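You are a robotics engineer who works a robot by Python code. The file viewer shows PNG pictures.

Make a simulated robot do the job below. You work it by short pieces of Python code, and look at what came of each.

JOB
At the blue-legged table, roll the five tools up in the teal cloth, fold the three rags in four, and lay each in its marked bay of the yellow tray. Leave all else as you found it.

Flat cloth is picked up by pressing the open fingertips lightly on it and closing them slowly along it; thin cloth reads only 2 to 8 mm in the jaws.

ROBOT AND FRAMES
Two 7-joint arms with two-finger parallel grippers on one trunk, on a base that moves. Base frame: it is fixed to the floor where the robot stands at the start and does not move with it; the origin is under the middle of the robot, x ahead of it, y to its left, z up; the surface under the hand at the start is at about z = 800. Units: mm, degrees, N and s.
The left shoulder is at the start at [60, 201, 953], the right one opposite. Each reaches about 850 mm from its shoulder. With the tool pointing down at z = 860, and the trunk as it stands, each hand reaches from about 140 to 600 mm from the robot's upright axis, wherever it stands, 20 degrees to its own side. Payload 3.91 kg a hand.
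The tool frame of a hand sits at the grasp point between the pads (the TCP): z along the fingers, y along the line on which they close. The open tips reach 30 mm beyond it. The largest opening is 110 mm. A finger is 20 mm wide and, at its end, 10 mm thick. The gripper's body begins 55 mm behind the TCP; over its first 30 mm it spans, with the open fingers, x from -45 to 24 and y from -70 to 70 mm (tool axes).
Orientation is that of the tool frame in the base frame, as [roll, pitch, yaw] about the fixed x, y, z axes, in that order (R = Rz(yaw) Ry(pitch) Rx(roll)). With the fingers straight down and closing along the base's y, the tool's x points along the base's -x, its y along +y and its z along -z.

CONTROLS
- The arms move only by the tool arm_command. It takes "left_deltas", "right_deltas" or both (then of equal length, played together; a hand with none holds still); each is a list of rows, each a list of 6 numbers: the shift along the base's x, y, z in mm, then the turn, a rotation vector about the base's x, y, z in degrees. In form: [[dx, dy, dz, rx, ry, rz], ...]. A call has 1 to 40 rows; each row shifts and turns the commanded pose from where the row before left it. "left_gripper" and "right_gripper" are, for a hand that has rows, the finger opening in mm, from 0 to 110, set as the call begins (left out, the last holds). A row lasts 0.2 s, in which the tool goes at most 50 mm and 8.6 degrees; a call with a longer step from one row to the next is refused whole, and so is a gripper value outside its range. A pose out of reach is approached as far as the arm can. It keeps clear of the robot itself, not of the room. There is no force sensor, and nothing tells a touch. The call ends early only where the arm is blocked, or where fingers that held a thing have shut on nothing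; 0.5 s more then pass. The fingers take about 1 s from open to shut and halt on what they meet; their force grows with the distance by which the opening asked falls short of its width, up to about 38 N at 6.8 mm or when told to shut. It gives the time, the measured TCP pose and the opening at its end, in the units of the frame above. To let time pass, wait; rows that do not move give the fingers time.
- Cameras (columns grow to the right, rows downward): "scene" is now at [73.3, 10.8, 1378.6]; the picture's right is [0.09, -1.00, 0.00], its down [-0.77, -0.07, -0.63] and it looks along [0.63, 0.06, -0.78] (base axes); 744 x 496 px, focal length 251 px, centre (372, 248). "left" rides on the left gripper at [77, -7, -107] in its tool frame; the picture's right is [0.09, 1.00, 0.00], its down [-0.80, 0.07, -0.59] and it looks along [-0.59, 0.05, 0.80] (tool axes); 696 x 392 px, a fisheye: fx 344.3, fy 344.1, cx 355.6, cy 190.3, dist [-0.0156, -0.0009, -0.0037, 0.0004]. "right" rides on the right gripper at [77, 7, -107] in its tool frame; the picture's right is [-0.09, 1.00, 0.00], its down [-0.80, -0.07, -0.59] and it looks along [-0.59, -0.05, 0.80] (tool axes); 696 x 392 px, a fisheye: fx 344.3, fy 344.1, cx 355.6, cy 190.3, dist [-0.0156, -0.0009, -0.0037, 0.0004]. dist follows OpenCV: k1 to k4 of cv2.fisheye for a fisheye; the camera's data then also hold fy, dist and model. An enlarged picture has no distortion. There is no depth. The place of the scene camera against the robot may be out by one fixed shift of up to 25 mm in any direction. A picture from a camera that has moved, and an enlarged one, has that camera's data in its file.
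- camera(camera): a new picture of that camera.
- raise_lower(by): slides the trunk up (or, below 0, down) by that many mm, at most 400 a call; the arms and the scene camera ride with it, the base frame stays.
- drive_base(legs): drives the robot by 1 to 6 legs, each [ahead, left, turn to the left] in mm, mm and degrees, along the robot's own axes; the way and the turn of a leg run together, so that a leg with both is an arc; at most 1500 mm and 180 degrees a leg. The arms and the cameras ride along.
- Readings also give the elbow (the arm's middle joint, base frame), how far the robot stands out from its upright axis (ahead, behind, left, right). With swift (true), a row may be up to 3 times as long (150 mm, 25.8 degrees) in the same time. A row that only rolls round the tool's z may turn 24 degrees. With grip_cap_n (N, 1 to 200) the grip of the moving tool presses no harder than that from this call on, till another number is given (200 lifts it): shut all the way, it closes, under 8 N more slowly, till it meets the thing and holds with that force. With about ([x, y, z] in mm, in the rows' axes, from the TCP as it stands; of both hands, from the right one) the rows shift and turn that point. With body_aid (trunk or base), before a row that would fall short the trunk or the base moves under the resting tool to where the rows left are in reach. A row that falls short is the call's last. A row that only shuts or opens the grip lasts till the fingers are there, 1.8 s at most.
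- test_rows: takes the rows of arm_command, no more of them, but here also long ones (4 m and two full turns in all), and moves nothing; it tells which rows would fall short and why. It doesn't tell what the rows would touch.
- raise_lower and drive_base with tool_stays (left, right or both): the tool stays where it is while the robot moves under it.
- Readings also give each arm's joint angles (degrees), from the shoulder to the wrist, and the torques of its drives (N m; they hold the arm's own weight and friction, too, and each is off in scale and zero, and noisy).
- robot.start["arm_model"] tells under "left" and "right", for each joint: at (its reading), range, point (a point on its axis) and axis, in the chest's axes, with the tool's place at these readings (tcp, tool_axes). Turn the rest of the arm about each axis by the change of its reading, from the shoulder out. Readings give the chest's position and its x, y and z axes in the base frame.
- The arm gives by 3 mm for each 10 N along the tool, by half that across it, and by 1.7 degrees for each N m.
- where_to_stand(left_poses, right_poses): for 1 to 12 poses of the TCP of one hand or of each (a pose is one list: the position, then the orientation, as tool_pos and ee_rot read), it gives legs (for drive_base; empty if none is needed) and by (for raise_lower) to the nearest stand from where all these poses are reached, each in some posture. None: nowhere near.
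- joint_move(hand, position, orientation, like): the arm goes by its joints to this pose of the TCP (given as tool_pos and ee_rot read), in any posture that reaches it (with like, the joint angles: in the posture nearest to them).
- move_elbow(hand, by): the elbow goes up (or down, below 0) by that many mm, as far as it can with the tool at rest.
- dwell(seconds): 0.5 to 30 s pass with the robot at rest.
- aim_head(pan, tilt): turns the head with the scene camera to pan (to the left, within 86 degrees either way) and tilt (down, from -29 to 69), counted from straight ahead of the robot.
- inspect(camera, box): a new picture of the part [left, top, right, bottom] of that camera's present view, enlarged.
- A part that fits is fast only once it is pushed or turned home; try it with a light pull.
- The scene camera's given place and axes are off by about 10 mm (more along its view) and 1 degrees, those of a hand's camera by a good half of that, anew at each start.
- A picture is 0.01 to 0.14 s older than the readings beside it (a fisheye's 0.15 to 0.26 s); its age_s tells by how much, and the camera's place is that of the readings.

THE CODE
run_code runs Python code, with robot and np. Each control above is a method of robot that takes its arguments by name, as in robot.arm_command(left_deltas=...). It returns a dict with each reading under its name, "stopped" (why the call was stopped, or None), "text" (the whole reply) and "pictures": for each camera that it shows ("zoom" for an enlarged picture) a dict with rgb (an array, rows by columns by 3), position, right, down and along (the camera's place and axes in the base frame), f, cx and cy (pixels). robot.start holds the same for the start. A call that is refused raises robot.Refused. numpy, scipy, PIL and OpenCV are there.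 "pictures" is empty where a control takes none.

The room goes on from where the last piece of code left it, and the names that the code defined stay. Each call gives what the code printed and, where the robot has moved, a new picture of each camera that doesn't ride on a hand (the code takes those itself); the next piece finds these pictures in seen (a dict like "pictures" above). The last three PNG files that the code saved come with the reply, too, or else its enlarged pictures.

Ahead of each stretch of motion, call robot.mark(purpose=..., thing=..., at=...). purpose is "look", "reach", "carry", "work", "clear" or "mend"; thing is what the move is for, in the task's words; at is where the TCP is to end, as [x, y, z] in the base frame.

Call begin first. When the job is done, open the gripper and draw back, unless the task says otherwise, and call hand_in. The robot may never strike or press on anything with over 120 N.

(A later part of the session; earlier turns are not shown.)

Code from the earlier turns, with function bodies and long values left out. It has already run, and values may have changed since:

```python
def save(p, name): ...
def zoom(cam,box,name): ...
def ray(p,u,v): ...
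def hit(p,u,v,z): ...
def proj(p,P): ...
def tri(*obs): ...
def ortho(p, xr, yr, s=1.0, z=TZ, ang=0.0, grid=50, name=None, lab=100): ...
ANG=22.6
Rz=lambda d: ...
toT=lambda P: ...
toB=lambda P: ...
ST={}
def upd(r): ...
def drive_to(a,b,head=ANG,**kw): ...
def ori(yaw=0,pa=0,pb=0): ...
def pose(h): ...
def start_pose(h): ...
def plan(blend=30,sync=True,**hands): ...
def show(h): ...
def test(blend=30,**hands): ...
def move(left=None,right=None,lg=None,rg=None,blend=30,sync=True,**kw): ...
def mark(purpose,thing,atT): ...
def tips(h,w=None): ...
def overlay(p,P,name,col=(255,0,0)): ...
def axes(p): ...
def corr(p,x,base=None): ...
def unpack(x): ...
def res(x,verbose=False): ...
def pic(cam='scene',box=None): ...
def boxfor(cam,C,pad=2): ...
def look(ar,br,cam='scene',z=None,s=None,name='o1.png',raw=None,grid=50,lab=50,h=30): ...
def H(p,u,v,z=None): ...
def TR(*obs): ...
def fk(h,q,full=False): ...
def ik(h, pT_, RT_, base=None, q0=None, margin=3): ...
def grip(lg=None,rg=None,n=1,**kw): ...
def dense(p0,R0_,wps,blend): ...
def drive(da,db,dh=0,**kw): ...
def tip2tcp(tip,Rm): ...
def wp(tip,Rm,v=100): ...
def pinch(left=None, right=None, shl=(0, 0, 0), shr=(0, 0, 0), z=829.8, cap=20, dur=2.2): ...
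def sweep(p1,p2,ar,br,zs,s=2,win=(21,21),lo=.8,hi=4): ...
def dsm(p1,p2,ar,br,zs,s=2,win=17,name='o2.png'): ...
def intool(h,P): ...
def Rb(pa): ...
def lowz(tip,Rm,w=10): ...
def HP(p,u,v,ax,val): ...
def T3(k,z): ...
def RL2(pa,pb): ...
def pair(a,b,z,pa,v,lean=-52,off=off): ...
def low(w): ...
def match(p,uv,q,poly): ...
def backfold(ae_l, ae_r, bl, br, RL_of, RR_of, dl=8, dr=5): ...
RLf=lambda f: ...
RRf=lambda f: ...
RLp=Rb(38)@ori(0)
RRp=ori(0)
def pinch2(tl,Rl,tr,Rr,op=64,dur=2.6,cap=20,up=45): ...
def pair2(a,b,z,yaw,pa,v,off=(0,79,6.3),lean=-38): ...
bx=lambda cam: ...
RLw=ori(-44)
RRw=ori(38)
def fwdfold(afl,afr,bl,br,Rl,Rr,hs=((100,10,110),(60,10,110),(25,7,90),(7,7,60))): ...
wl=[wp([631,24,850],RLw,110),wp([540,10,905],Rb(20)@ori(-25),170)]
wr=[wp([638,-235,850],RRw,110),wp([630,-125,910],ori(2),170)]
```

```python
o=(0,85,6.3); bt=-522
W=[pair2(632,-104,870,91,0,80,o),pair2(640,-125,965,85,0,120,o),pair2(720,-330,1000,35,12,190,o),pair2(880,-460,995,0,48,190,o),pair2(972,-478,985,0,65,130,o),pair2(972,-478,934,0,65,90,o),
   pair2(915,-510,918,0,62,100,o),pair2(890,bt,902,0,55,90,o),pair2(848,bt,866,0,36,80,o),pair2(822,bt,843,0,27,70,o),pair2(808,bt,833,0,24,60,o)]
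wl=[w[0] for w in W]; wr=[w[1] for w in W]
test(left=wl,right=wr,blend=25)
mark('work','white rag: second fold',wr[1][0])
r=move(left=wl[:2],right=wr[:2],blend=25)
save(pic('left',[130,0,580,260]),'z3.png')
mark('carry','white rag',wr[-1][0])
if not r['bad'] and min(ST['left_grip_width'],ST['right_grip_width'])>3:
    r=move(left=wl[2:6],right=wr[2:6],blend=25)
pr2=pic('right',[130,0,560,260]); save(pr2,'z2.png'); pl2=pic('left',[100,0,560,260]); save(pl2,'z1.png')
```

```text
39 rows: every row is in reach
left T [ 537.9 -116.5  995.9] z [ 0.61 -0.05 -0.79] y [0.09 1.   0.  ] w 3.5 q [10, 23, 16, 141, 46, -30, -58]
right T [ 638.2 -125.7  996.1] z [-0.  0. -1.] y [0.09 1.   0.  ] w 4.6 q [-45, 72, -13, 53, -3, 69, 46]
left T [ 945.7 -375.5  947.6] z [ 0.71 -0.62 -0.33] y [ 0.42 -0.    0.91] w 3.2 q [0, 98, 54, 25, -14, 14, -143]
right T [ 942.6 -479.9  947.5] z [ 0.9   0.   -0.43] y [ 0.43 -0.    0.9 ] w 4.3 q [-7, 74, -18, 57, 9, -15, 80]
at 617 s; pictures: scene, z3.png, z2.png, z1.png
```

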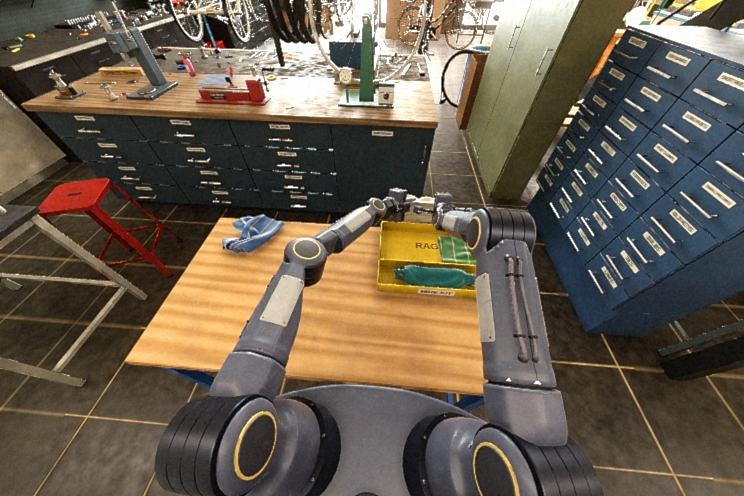

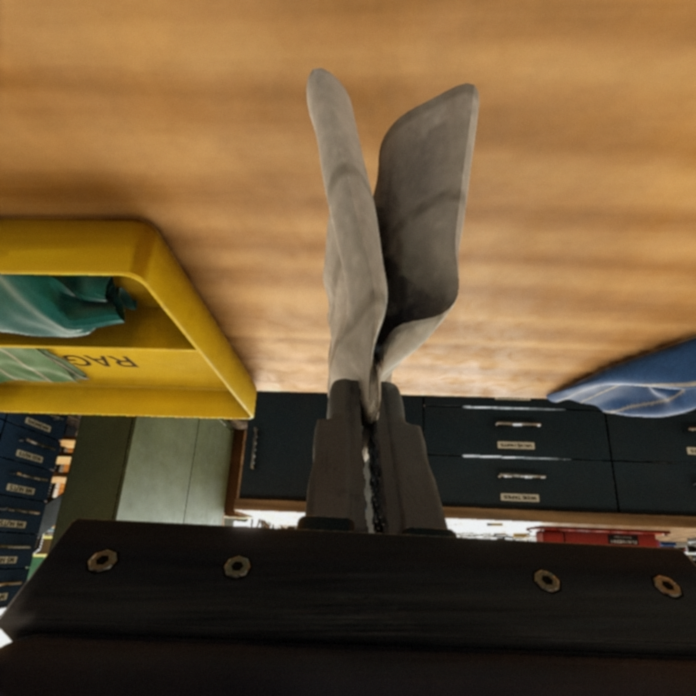

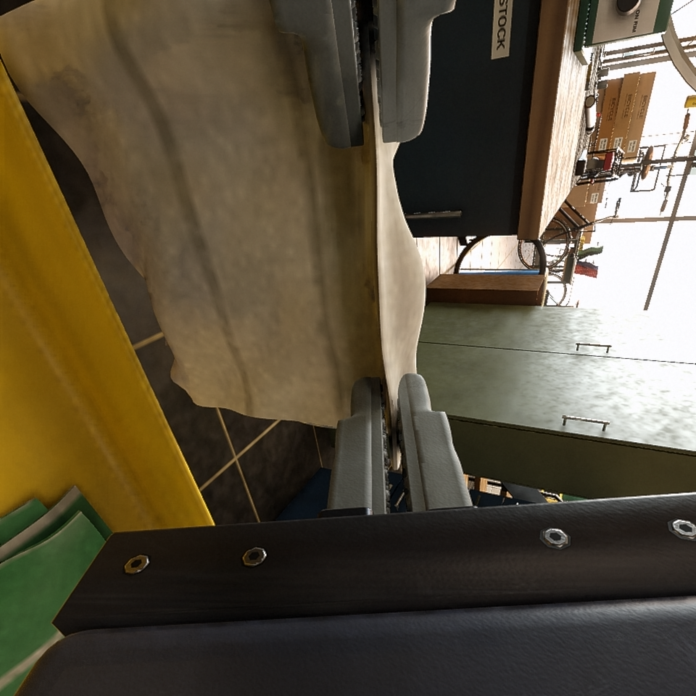

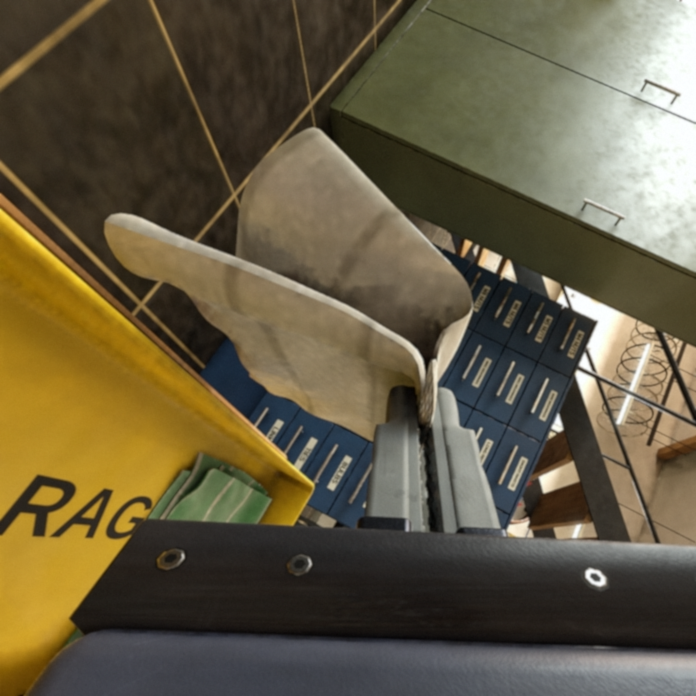

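```python
r=move(left=wl[6:],right=wr[6:],blend=15)
p=look((730,960),(-600,-330),raw='z3.png',h=80,name=None)
pr2=pic('right',[130,0,560,260]); save(pr2,'z2.png'); pl2=pic('left',[100,0,560,260]); save(pl2,'z1.png')
```

```text
left T [ 796.8 -419.3  861.9] z [ 0.32 -0.61 -0.72] y [ 0.91 -0.    0.41] w 3.2 q [-9, 84, 13, 52, 10, 22, -103]
right T [ 794.  -523.7  861.7] z [ 0.41 -0.   -0.91] y [ 0.91 -0.    0.41] w 4.3 q [-8, 66, -24, 73, 7, 18, 82]
at 622 s; pictures: scene, z3.png, z2.png, z1.png
```

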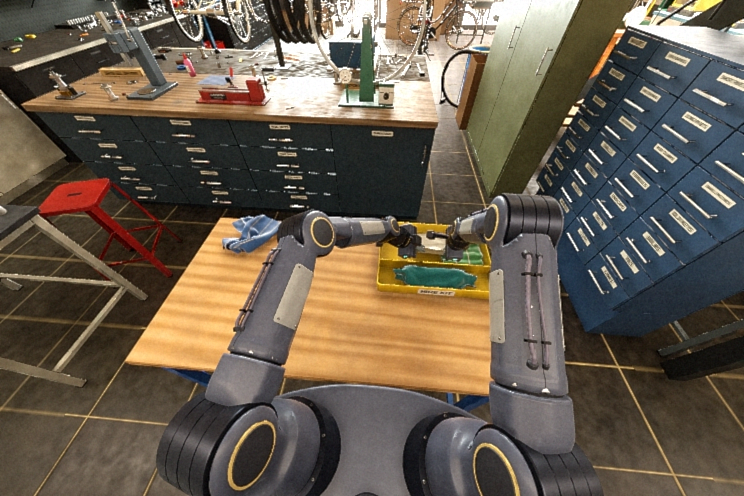

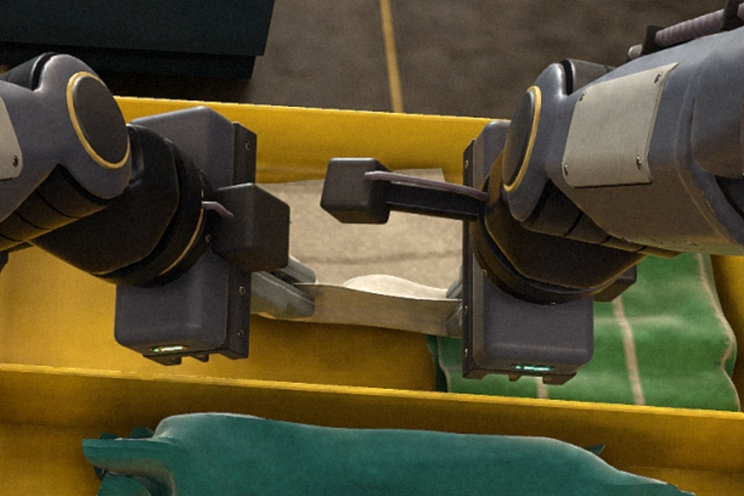

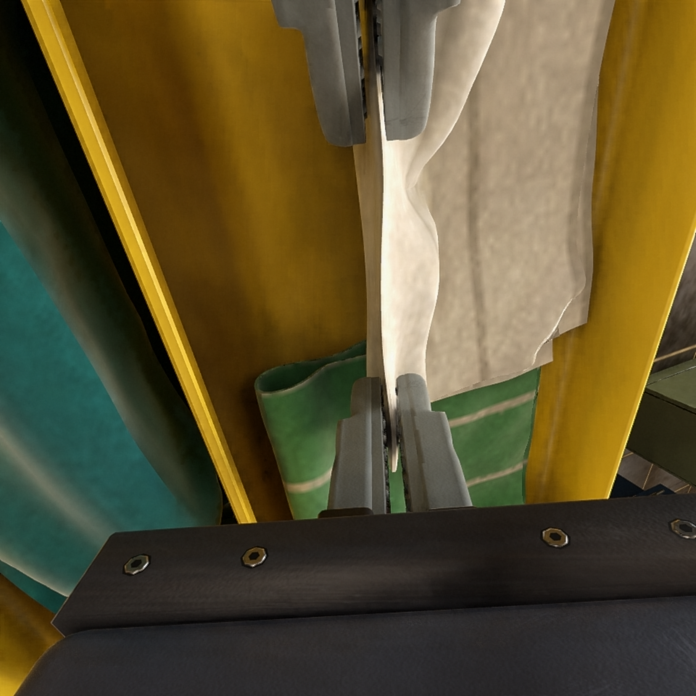

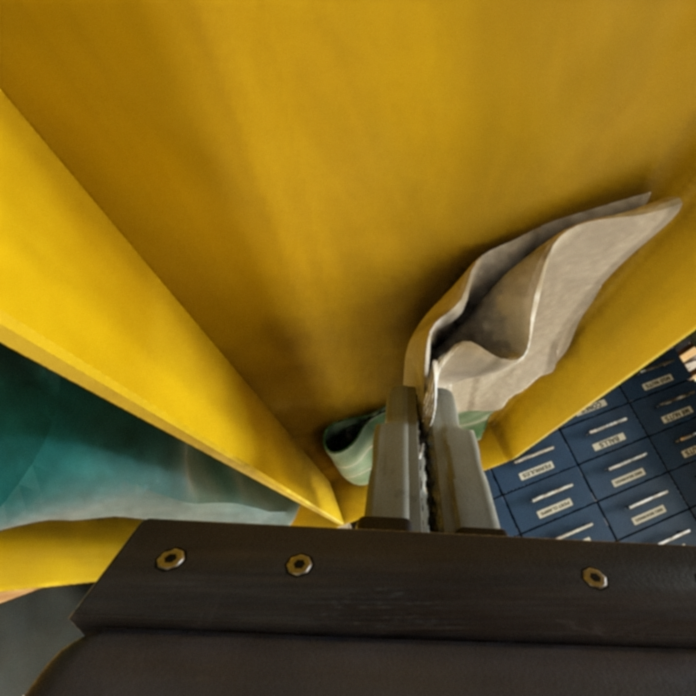

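```python
mark('clear','white rag',[700,-520,960])
grip(lg=24,rg=24,n=2)
W=[pair2(784,bt,846,0,24,60,o),pair2(766,bt,884,0,22,120,o)]
wl=[w[0] for w in W]+[wp([690,-300,960],Rb(15)@ori(-75,0,-15),200)]; wr=[w[1] for w in W]+[wp([660,-520,970],Rb(5)@ori(-70),200)]
r=move(left=wl,right=wr,blend=15)
p=look((730,960),(-690,-300),raw='z2.png',h=40,name=None,z=803)
pb=look((720,950),(120,400),raw='z1.png',h=50,grid=20,lab=40)
```

```text
t 622.5 w 24.3 24.3
left T [ 683.  -292.3  989.7] z [ 0.25 -0.26 -0.93] y [0.95 0.24 0.19] w 24.3 q [-32, 50, -20, 89, 12, 30, -68]
right T [ 654.8 -522.4 1001.4] z [ 0.09 -0.   -1.  ] y [0.94 0.34 0.08] w 24.3 q [-18, 39, -26, 93, -6, 45, 71]
at 625 s; pictures: scene, z2.png, z1.png, o1.png
```

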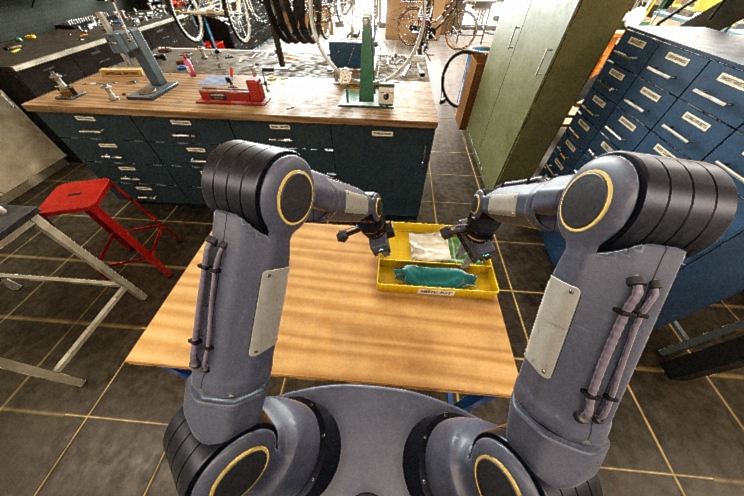

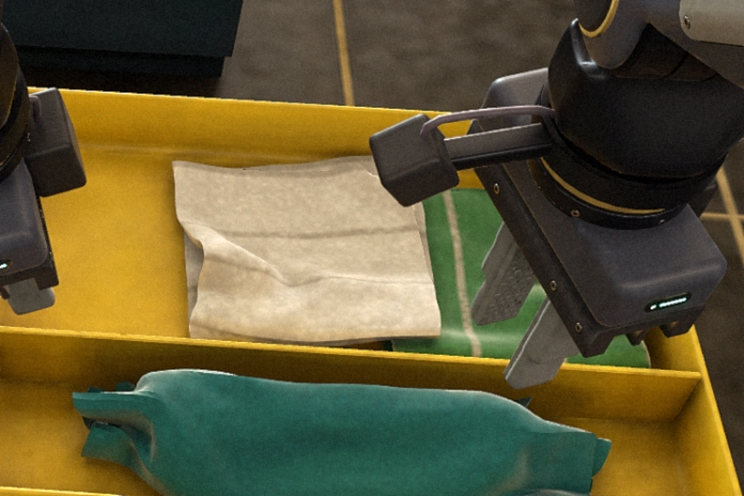

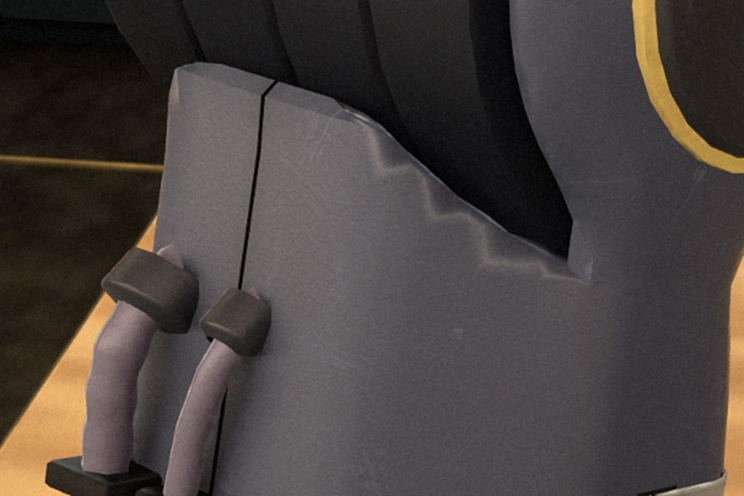

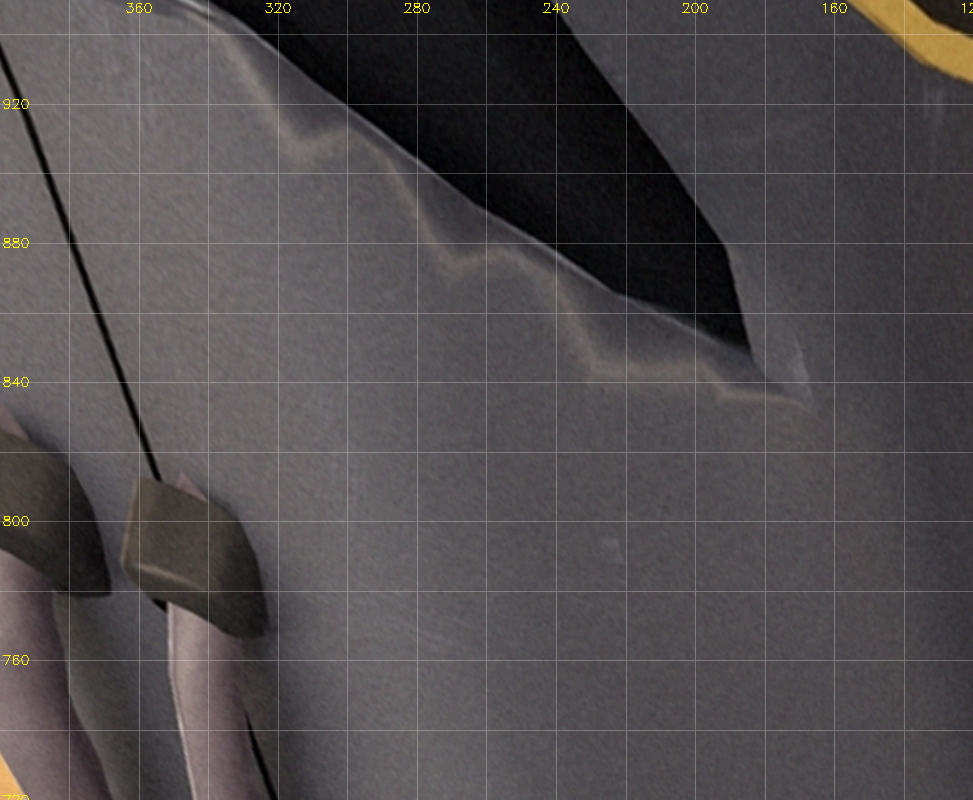

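```python
Rv=Rz(35)@Rb(20)@ori(0)
wl=[wp([650,20,990],Rv,220)]
test(left=wl)
mark('reach','blue rag',[780,200,860])
r=move(left=wl)
pb=look((720,950),(120,400),raw='z1.png',h=50,name=None)
pl=look((720,950),(120,400),cam='left',raw='z2.png',h=50,grid=20,lab=40)
```

```text
15 rows: every row is in reach
left T [ 642.4   13.7 1019.8] z [ 0.28  0.2  -0.94] y [-0.57  0.82  0.  ] w 24.3 q [-41, 48, -69, 103, 34, 32, -2]
at 629 s; pictures: scene, z1.png, z2.png, o1.png
```

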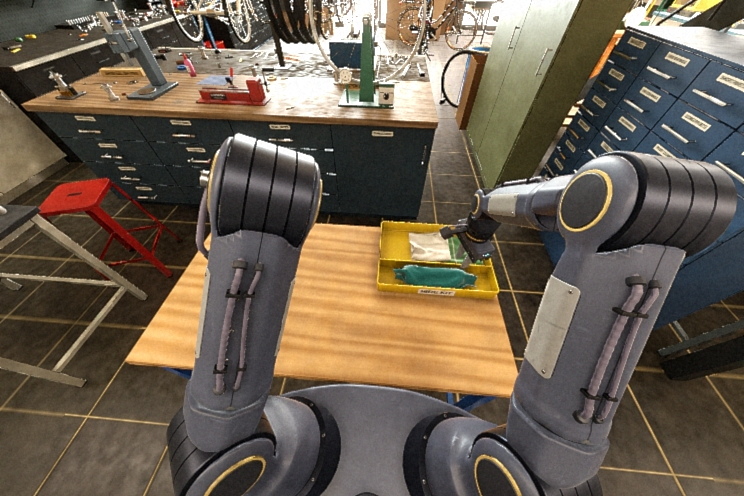

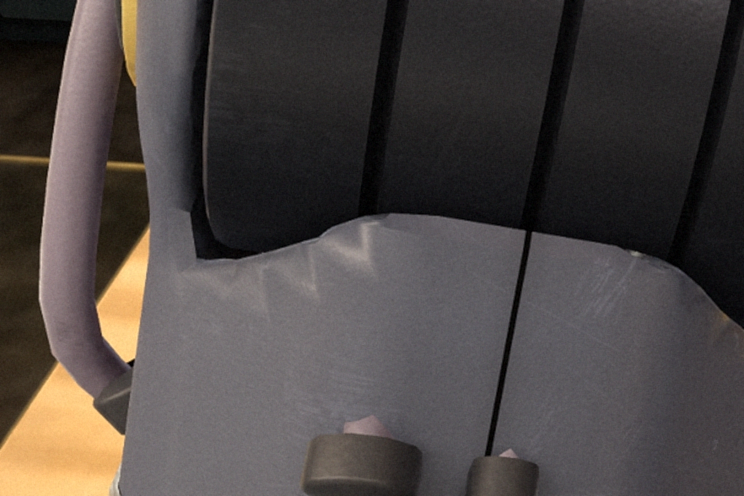

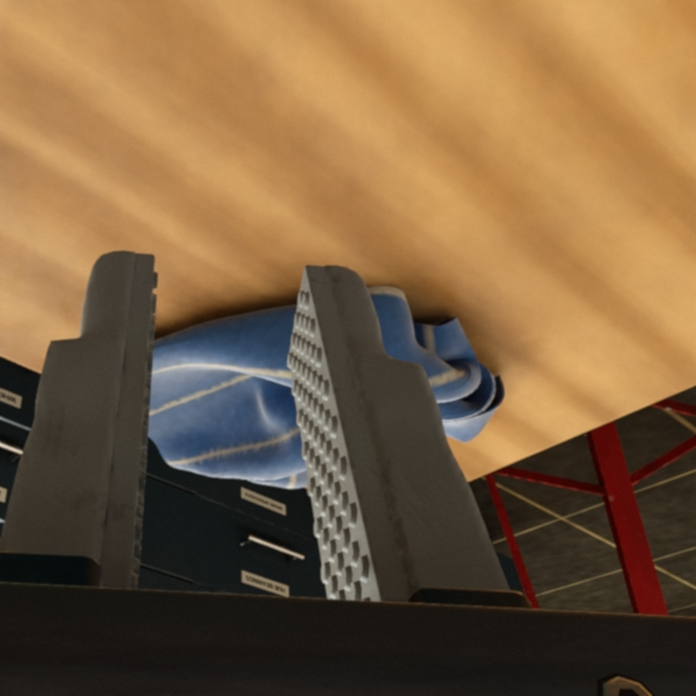

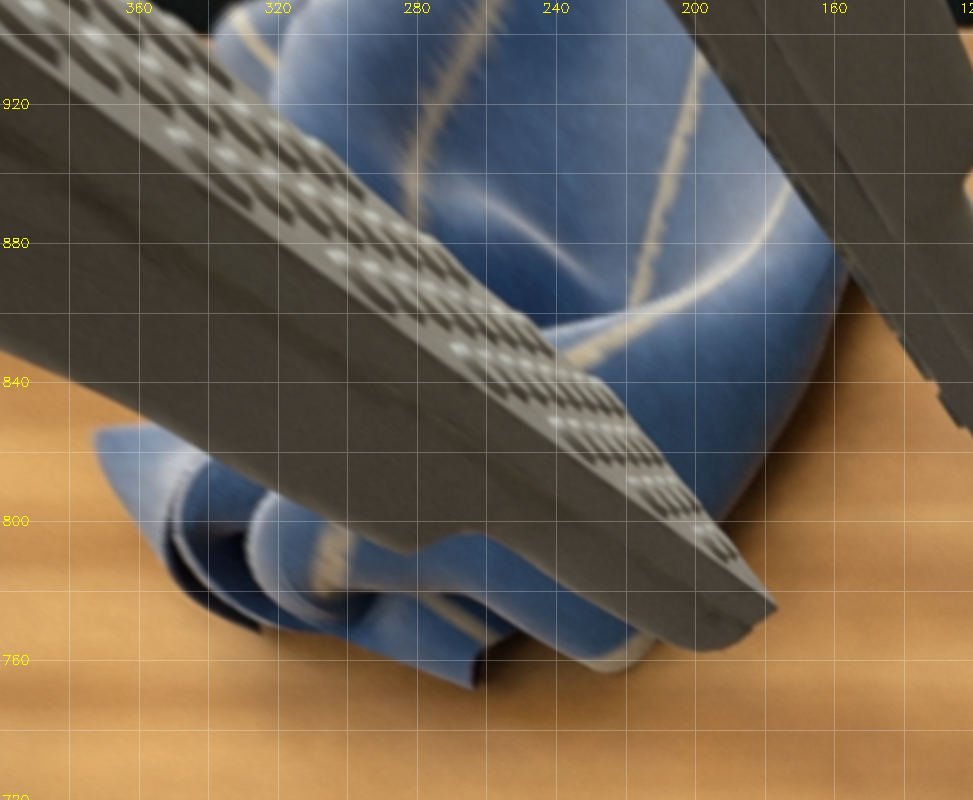

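```python
import glob,os
cands=[]
for k,v in list(globals().items()):
    if isinstance(v,dict) and 'rgb' in v and 'position' in v:
        X=toB(np.array([830,260,810.]))-np.array(v['position']); z=X@np.array(v['along'])
        if z>0 and not v.get('dist'):
            u=v['cx']+v['f']*(X@np.array(v['right']))/z; w=v['cy']+v['f']*(X@np.array(v['down']))/z
            hh,ww=v['rgb'].shape[:2]
            if 0<u<ww and 0<w<hh: cands.append((k,round(v['f']/z,2),int(u),int(w),toT(v['position']).round()))
print(cands)
print(sorted(glob.glob('*.png'),key=os.path.getmtime))
```

```text
Traceback (most recent call last):
  File "code205", line 6, in <module>
    if z>0 and not v.get('dist'):
                   ~~~~~^^^^^^^^
ValueError: The truth value of an array with more than one element is ambiguous. Use a.any() or a.all()
at 629 s; pictures: none, as the robot has not moved
```

```python
cands=[]
for k,v in list(globals().items()):
    if isinstance(v,dict) and 'rgb' in v and 'position' in v:
        X=toB(np.array([830,260,810.]))-np.array(v['position']); z=X@np.array(v['along'])
        if z>0:
            u=v['cx']+v['f']*(X@np.array(v['right']))/z; w=v['cy']+v['f']*(X@np.array(v['down']))/z
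            hh,ww=v['rgb'].shape[:2]
            if 0<u<ww and 0<w<hh: cands.append((k,round(v['f']/z,2),int(u),int(w),toT(v['position']).round()))
for c in cands: print(c)
print(sorted(glob.glob('*.png'),key=os.path.getmtime))
```

```text
('v', np.float64(0.58), 495, 390, array([ 429., -277., 1079.]))
('z1', np.float64(1.38), 257, 217, array([  72.,  -18., 1379.]))
('pl', np.float64(1.74), 341, 393, array([ 563.,  -55., 1088.]))
('pr', np.float64(0.58), 495, 390, array([ 429., -277., 1079.]))
('ps', np.float64(1.13), 65, 163, array([ 194., -290., 1564.]))
('pA', np.float64(1.3), 113, 175, array([ 145.,  -87., 1379.]))
('pB', np.float64(0.39), 205, 143, array([ 145.,  -87., 1379.]))
('pL1', np.float64(0.74), 272, 270, array([ 458.,  342., 1121.]))
('zl2', np.float64(1.2), 167, 498, array([ 458.,  342., 1121.]))
('zl3', np.float64(0.61), 543, 679, array([ 458.,  342., 1121.]))
('zs2', np.float64(0.93), 187, 25, array([ 145.,  -87., 1379.]))
('cA', np.float64(1.29), 102, 179, array([ 134.,  -91., 1379.]))
('q2', np.float64(0.43), 239, 345, array([ 501., -477., 1239.]))
('pb', np.float64(1.83), 413, 262, array([ 195., -291., 1564.]))
['z.png', 'o3.png', 'l.png', 'r.png', 's0.png', 'o2.png', 'z3.png', 'z1.png', 'z2.png', 'o1.png']
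at 629 s; pictures: none, as the robot has not moved
```

```python
from PIL import Image
def crop(v,u,w,r,size=480):
    im=Image.fromarray(v['rgb']).crop((int(u-r),int(w-r),int(u+r),int(w+r))); return im.resize((size,size),Image.LANCZOS)
items=[('z1',257,217,190),('pA',113,175,180),('zl2',167,498,190),('ps',65,163,160),('cA',102,179,180),('pL1',272,270,130)]
S=Image.new('RGB',(1440,960))
for i,(k,u,w,r_) in enumerate(items): S.paste(crop(globals()[k],u,w,r_),(480*(i%3),480*(i//3)))
S.save('z1.png')
ortho(globals()['pA'],(720,950),(120,400),3.4,z=805,ang=ANG,name='o1.png',grid=20,lab=40)
ortho(globals()['zl2'],(720,950),(120,400),3.4,z=805,ang=ANG,name='o2.png',grid=20,lab=40)
```

```text
at 629 s; pictures: z1.png, o1.png, o2.png
```

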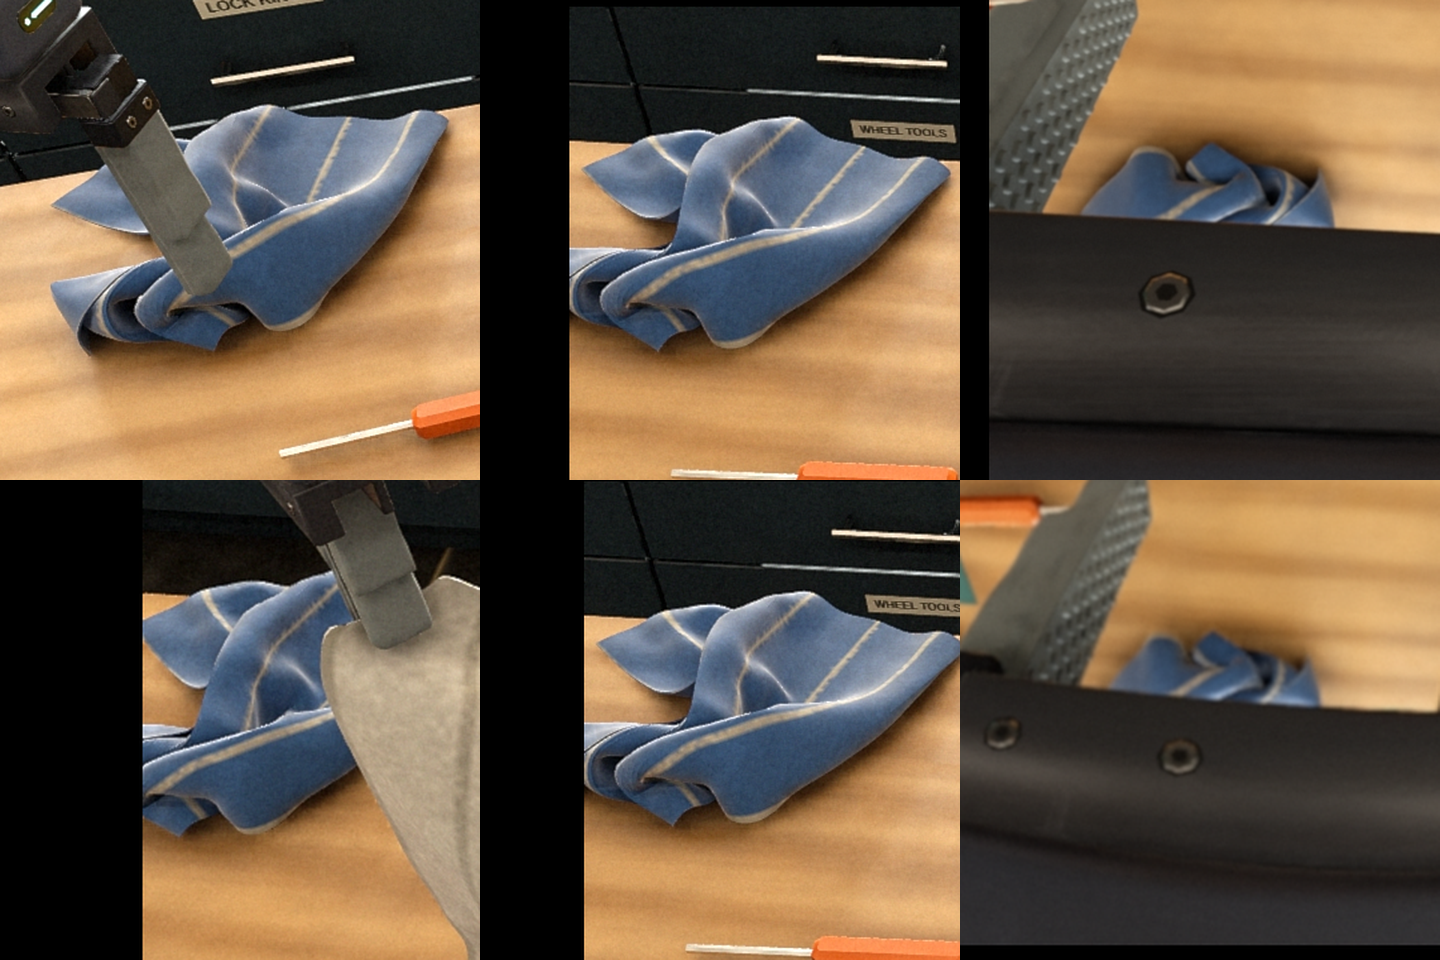

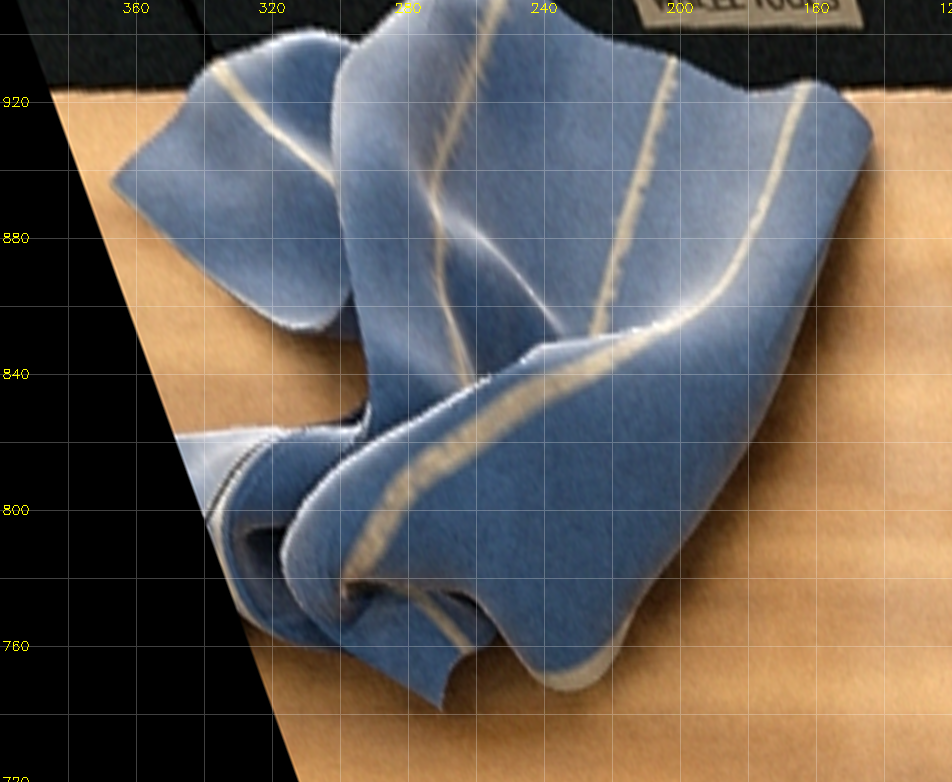

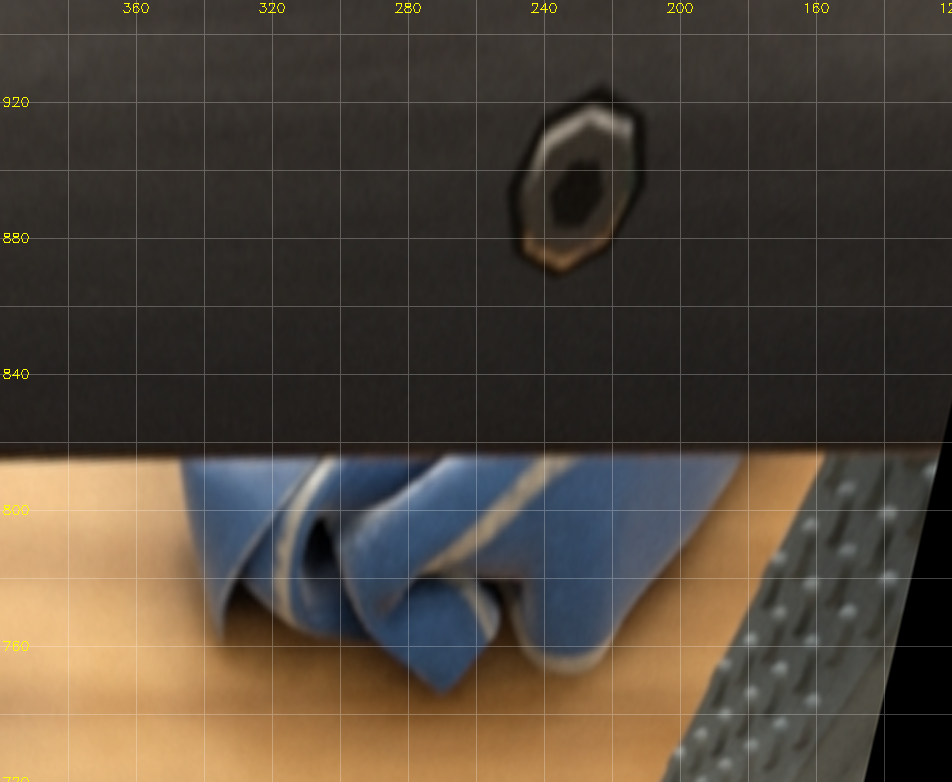

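```python
Rg=Rb(15)@ori(0)
wl=[wp([755,215,890],Rg,200),wp([768,227,840],Rg,100),wp([770,227,806],Rg,60)]
test(left=wl+[wp([470,50,812],ori(0))])
mark('reach','blue rag',wl[-1][0])
r=move(left=wl[:2],lg=46,blend=25)
save(pic('left',[200,20,520,260]),'z1.png')
pl=look((720,860),(160,320),cam='left',h=40,grid=20,lab=40,z=810)
```

```text
30 rows: every row is in reach
left T [760.5 226.7 869.9] z [ 0.26  0.   -0.97] y [0. 1. 0.] w 46.2 q [20, 70, -38, 41, 32, 53, -46]
at 632 s; pictures: scene, z1.png, o1.png
```

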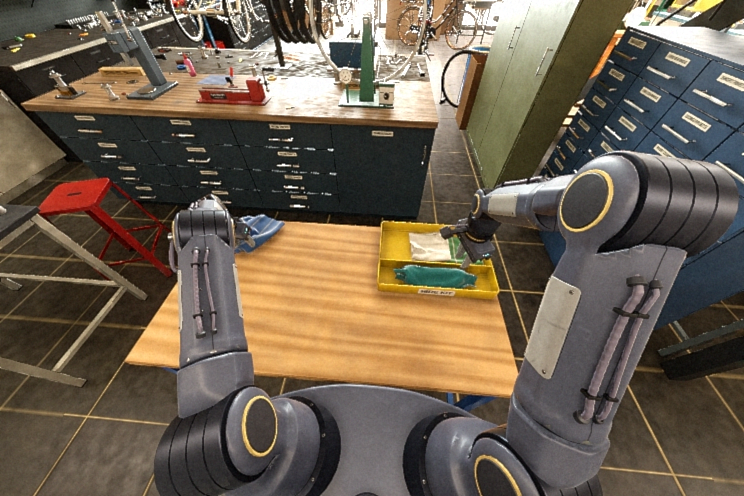

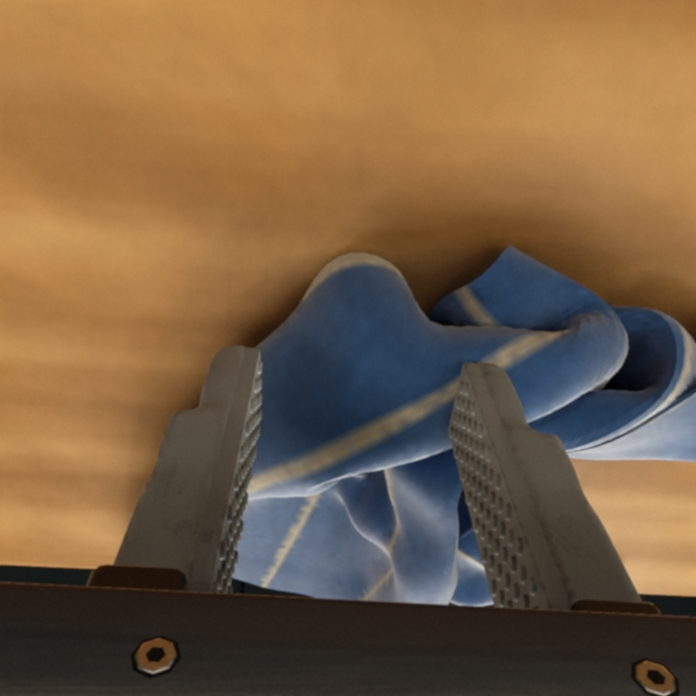

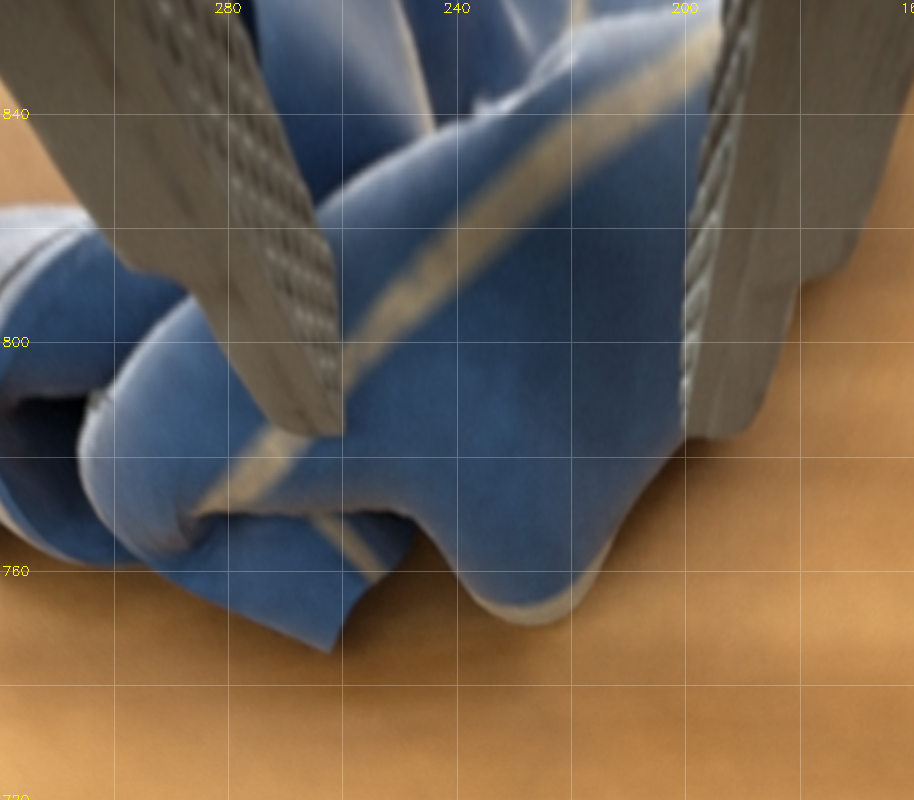

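```python
r=move(left=[wp([765,228,804.5],Rg,60)])
grip(lg=0,n=6,grip_cap_n=12)
save(pic('left',[200,20,520,260]),'z3.png')
if ST['left_grip_width']>0.8:
    wl=[wp([700,215,810],Rb(12)@ori(0),120),wp([560,120,810],Rb(5)@ori(0),160),wp([470,45,810],ori(0),130)]
    mark('carry','blue rag: slide it within reach',wl[-1][0])
    r=move(left=wl,blend=60)
pb=look((420,720),(-80,260),raw='z1.png',h=50,grid=20,lab=40)
```

```text
left T [758.6 228.8 835.3] z [ 0.26  0.   -0.97] y [0. 1. 0.] w 46.2 q [23, 74, -37, 39, 33, 50, -46]
t 637.1 w 5.9 24.3
left T [470.   44.6 842.1] z [ 0. -0. -1.] y [ 0.  1. -0.] w 4.3 q [2, 46, -34, 121, 35, 11, -60]
at 640 s; pictures: scene, z3.png, z1.png, o1.png
```

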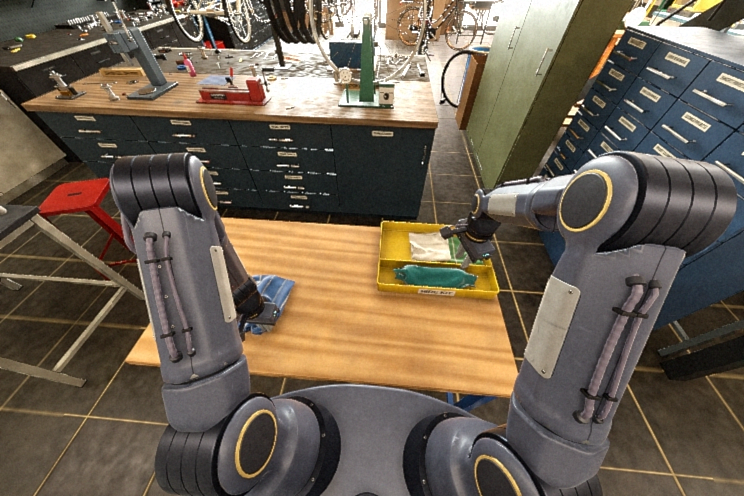

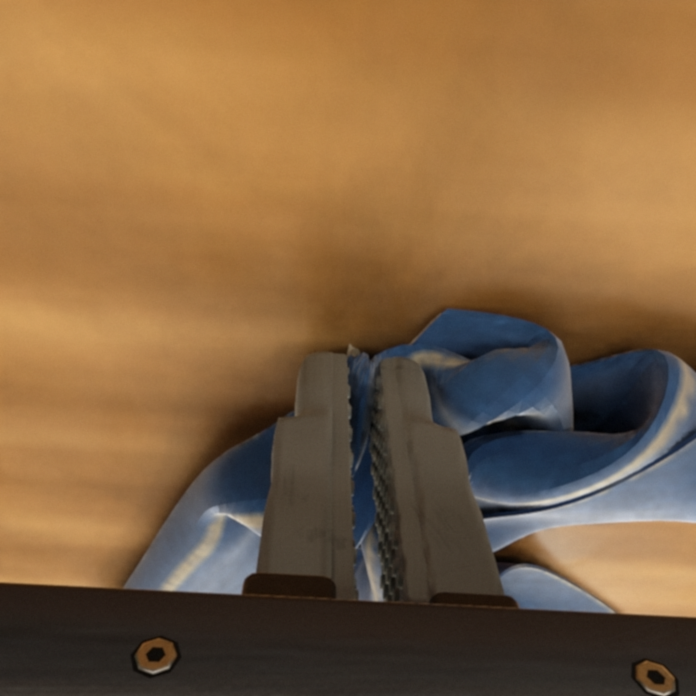

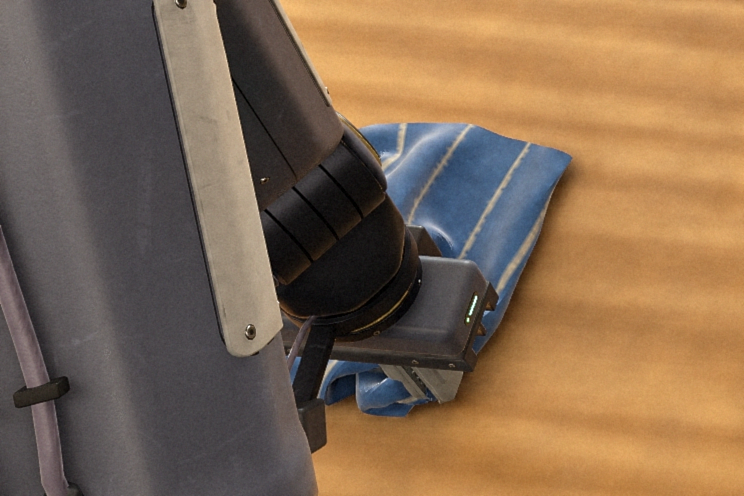

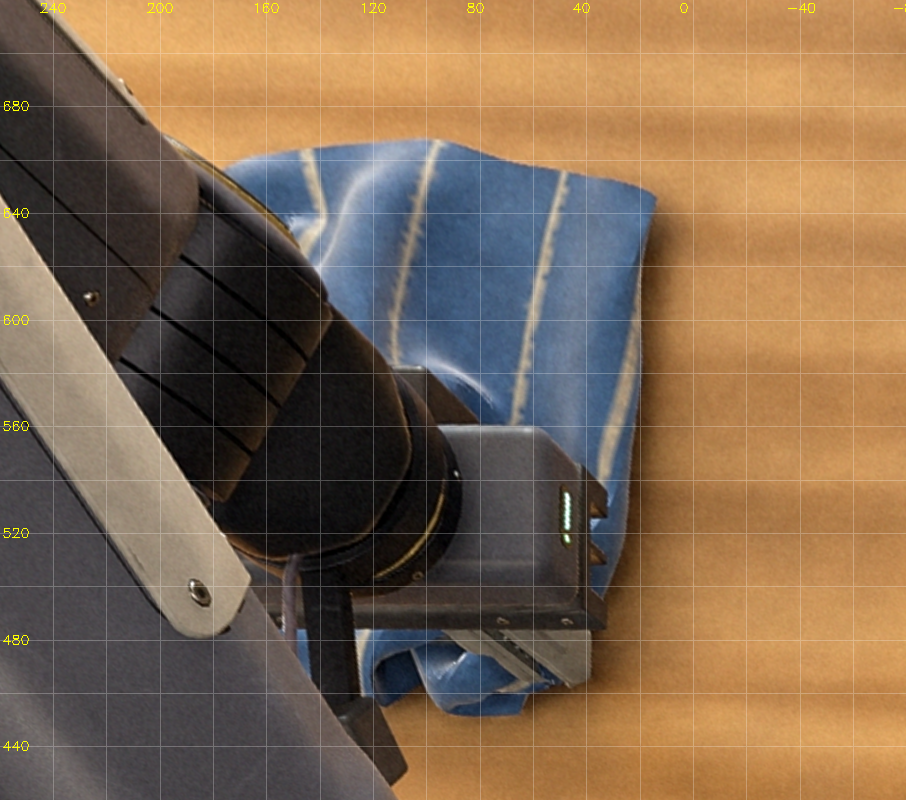

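```python
wl=[wp([485,20,880],ori(0,0,-5),130),wp([530,-40,975],ori(0,0,-15),130)]
mark('work','blue rag: draw the tucked corner out',wl[-1][0])
r=move(left=wl,blend=30)
pb=look((420,720),(-120,300),raw='z1.png',h=120,name=None)
save(pic('left'),'z2.png'); save(pic('right'),'z3.png')
```

```text
left T [ 530.   -32.3 1005.7] z [-0.   -0.26 -0.97] y [ 0.    0.97 -0.26] w 4.3 q [-28, 30, -54, 113, 26, 49, -38]
at 643 s; pictures: scene, z1.png, z2.png, z3.png
```

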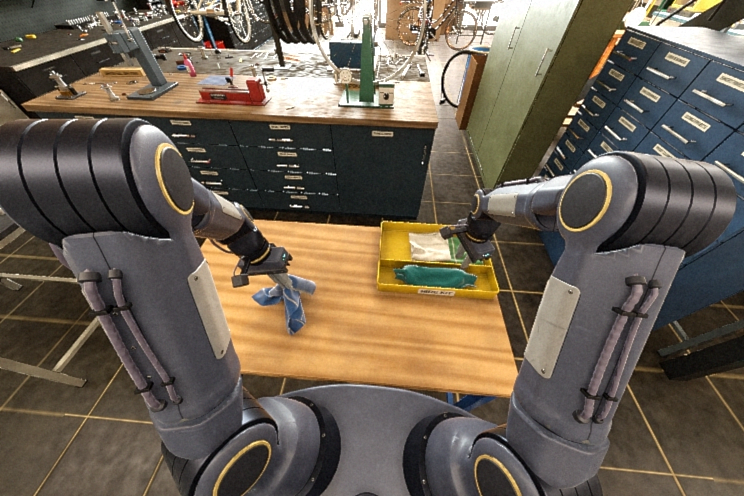

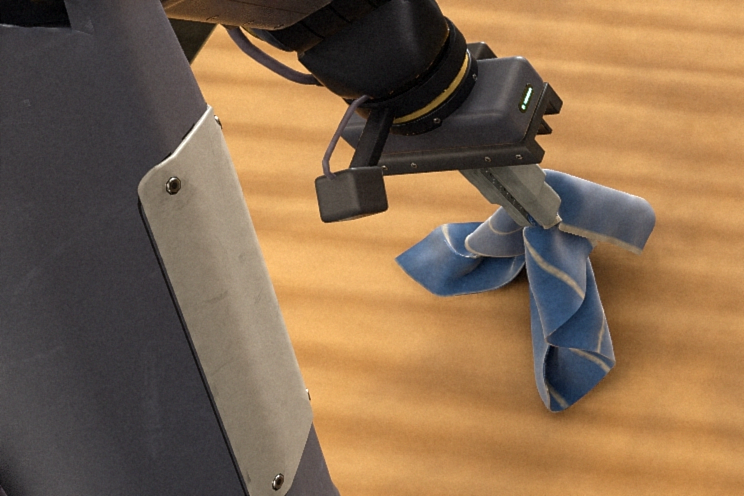

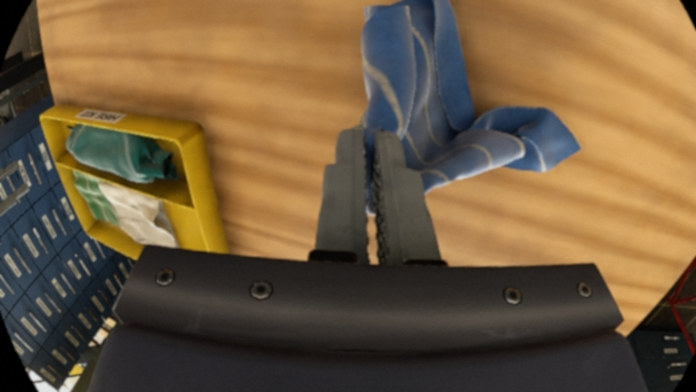

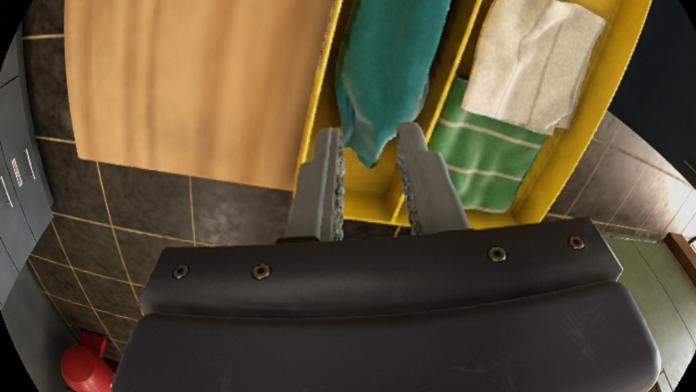

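```python
ps=pic('scene',[245,265,325,340]); save(ps,'z1.png')
pl=pic('left',[330,0,600,230]); save(pl,'z2.png')
```

```text
at 643 s; pictures: z1.png, z2.png
```

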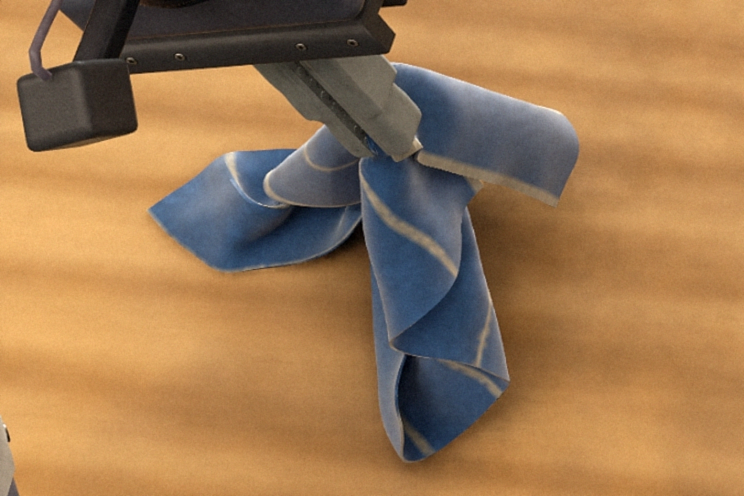

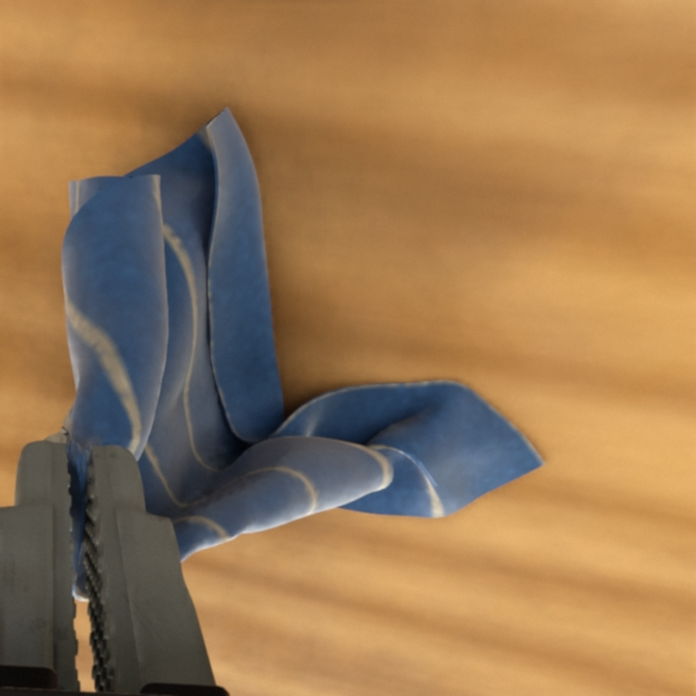

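```python
G=np.array([530,-40,976.])
for z in(802,820,840,860,880): X=H(ps,556,204,z); print(X,np.linalg.norm(X-G).round())
print('K1',TR((ps,150,210),(pl,543,463)))
Rg=ori(-90,0,45)
wr=[wp([620,-200,900],Rg,220)]
test(right=wr)
mark('reach','blue rag: far corner',[620,-80,850])
r=move(right=wr,rg=36)
pr=pic('right'); save(pr,'z1.png')
pr=pic('right',boxfor('right',np.array([[540,-100,800],[680,-100,800],[540,20,900],[680,20,900]]))); save(pr,'z2.png')
```

```text
[596.2 -61.8 802. ] 187.0
[586.7 -67.2 820. ] 168.0
[576.2 -73.2 840. ] 147.0
[565.6 -79.2 860. ] 128.0
[555.1 -85.2 880. ] 109.0
K1 (array([573.5, 140.6, 805. ]), [1.3, 1.3])
9 rows: every row is in reach
right T [ 617.9 -222.2  922.6] z [-0.    0.7  -0.71] y [ 1. -0. -0.] w 36.2 q [-6, 61, 10, 93, 35, 27, 69]
at 646 s; pictures: scene, z1.png, z2.png
```

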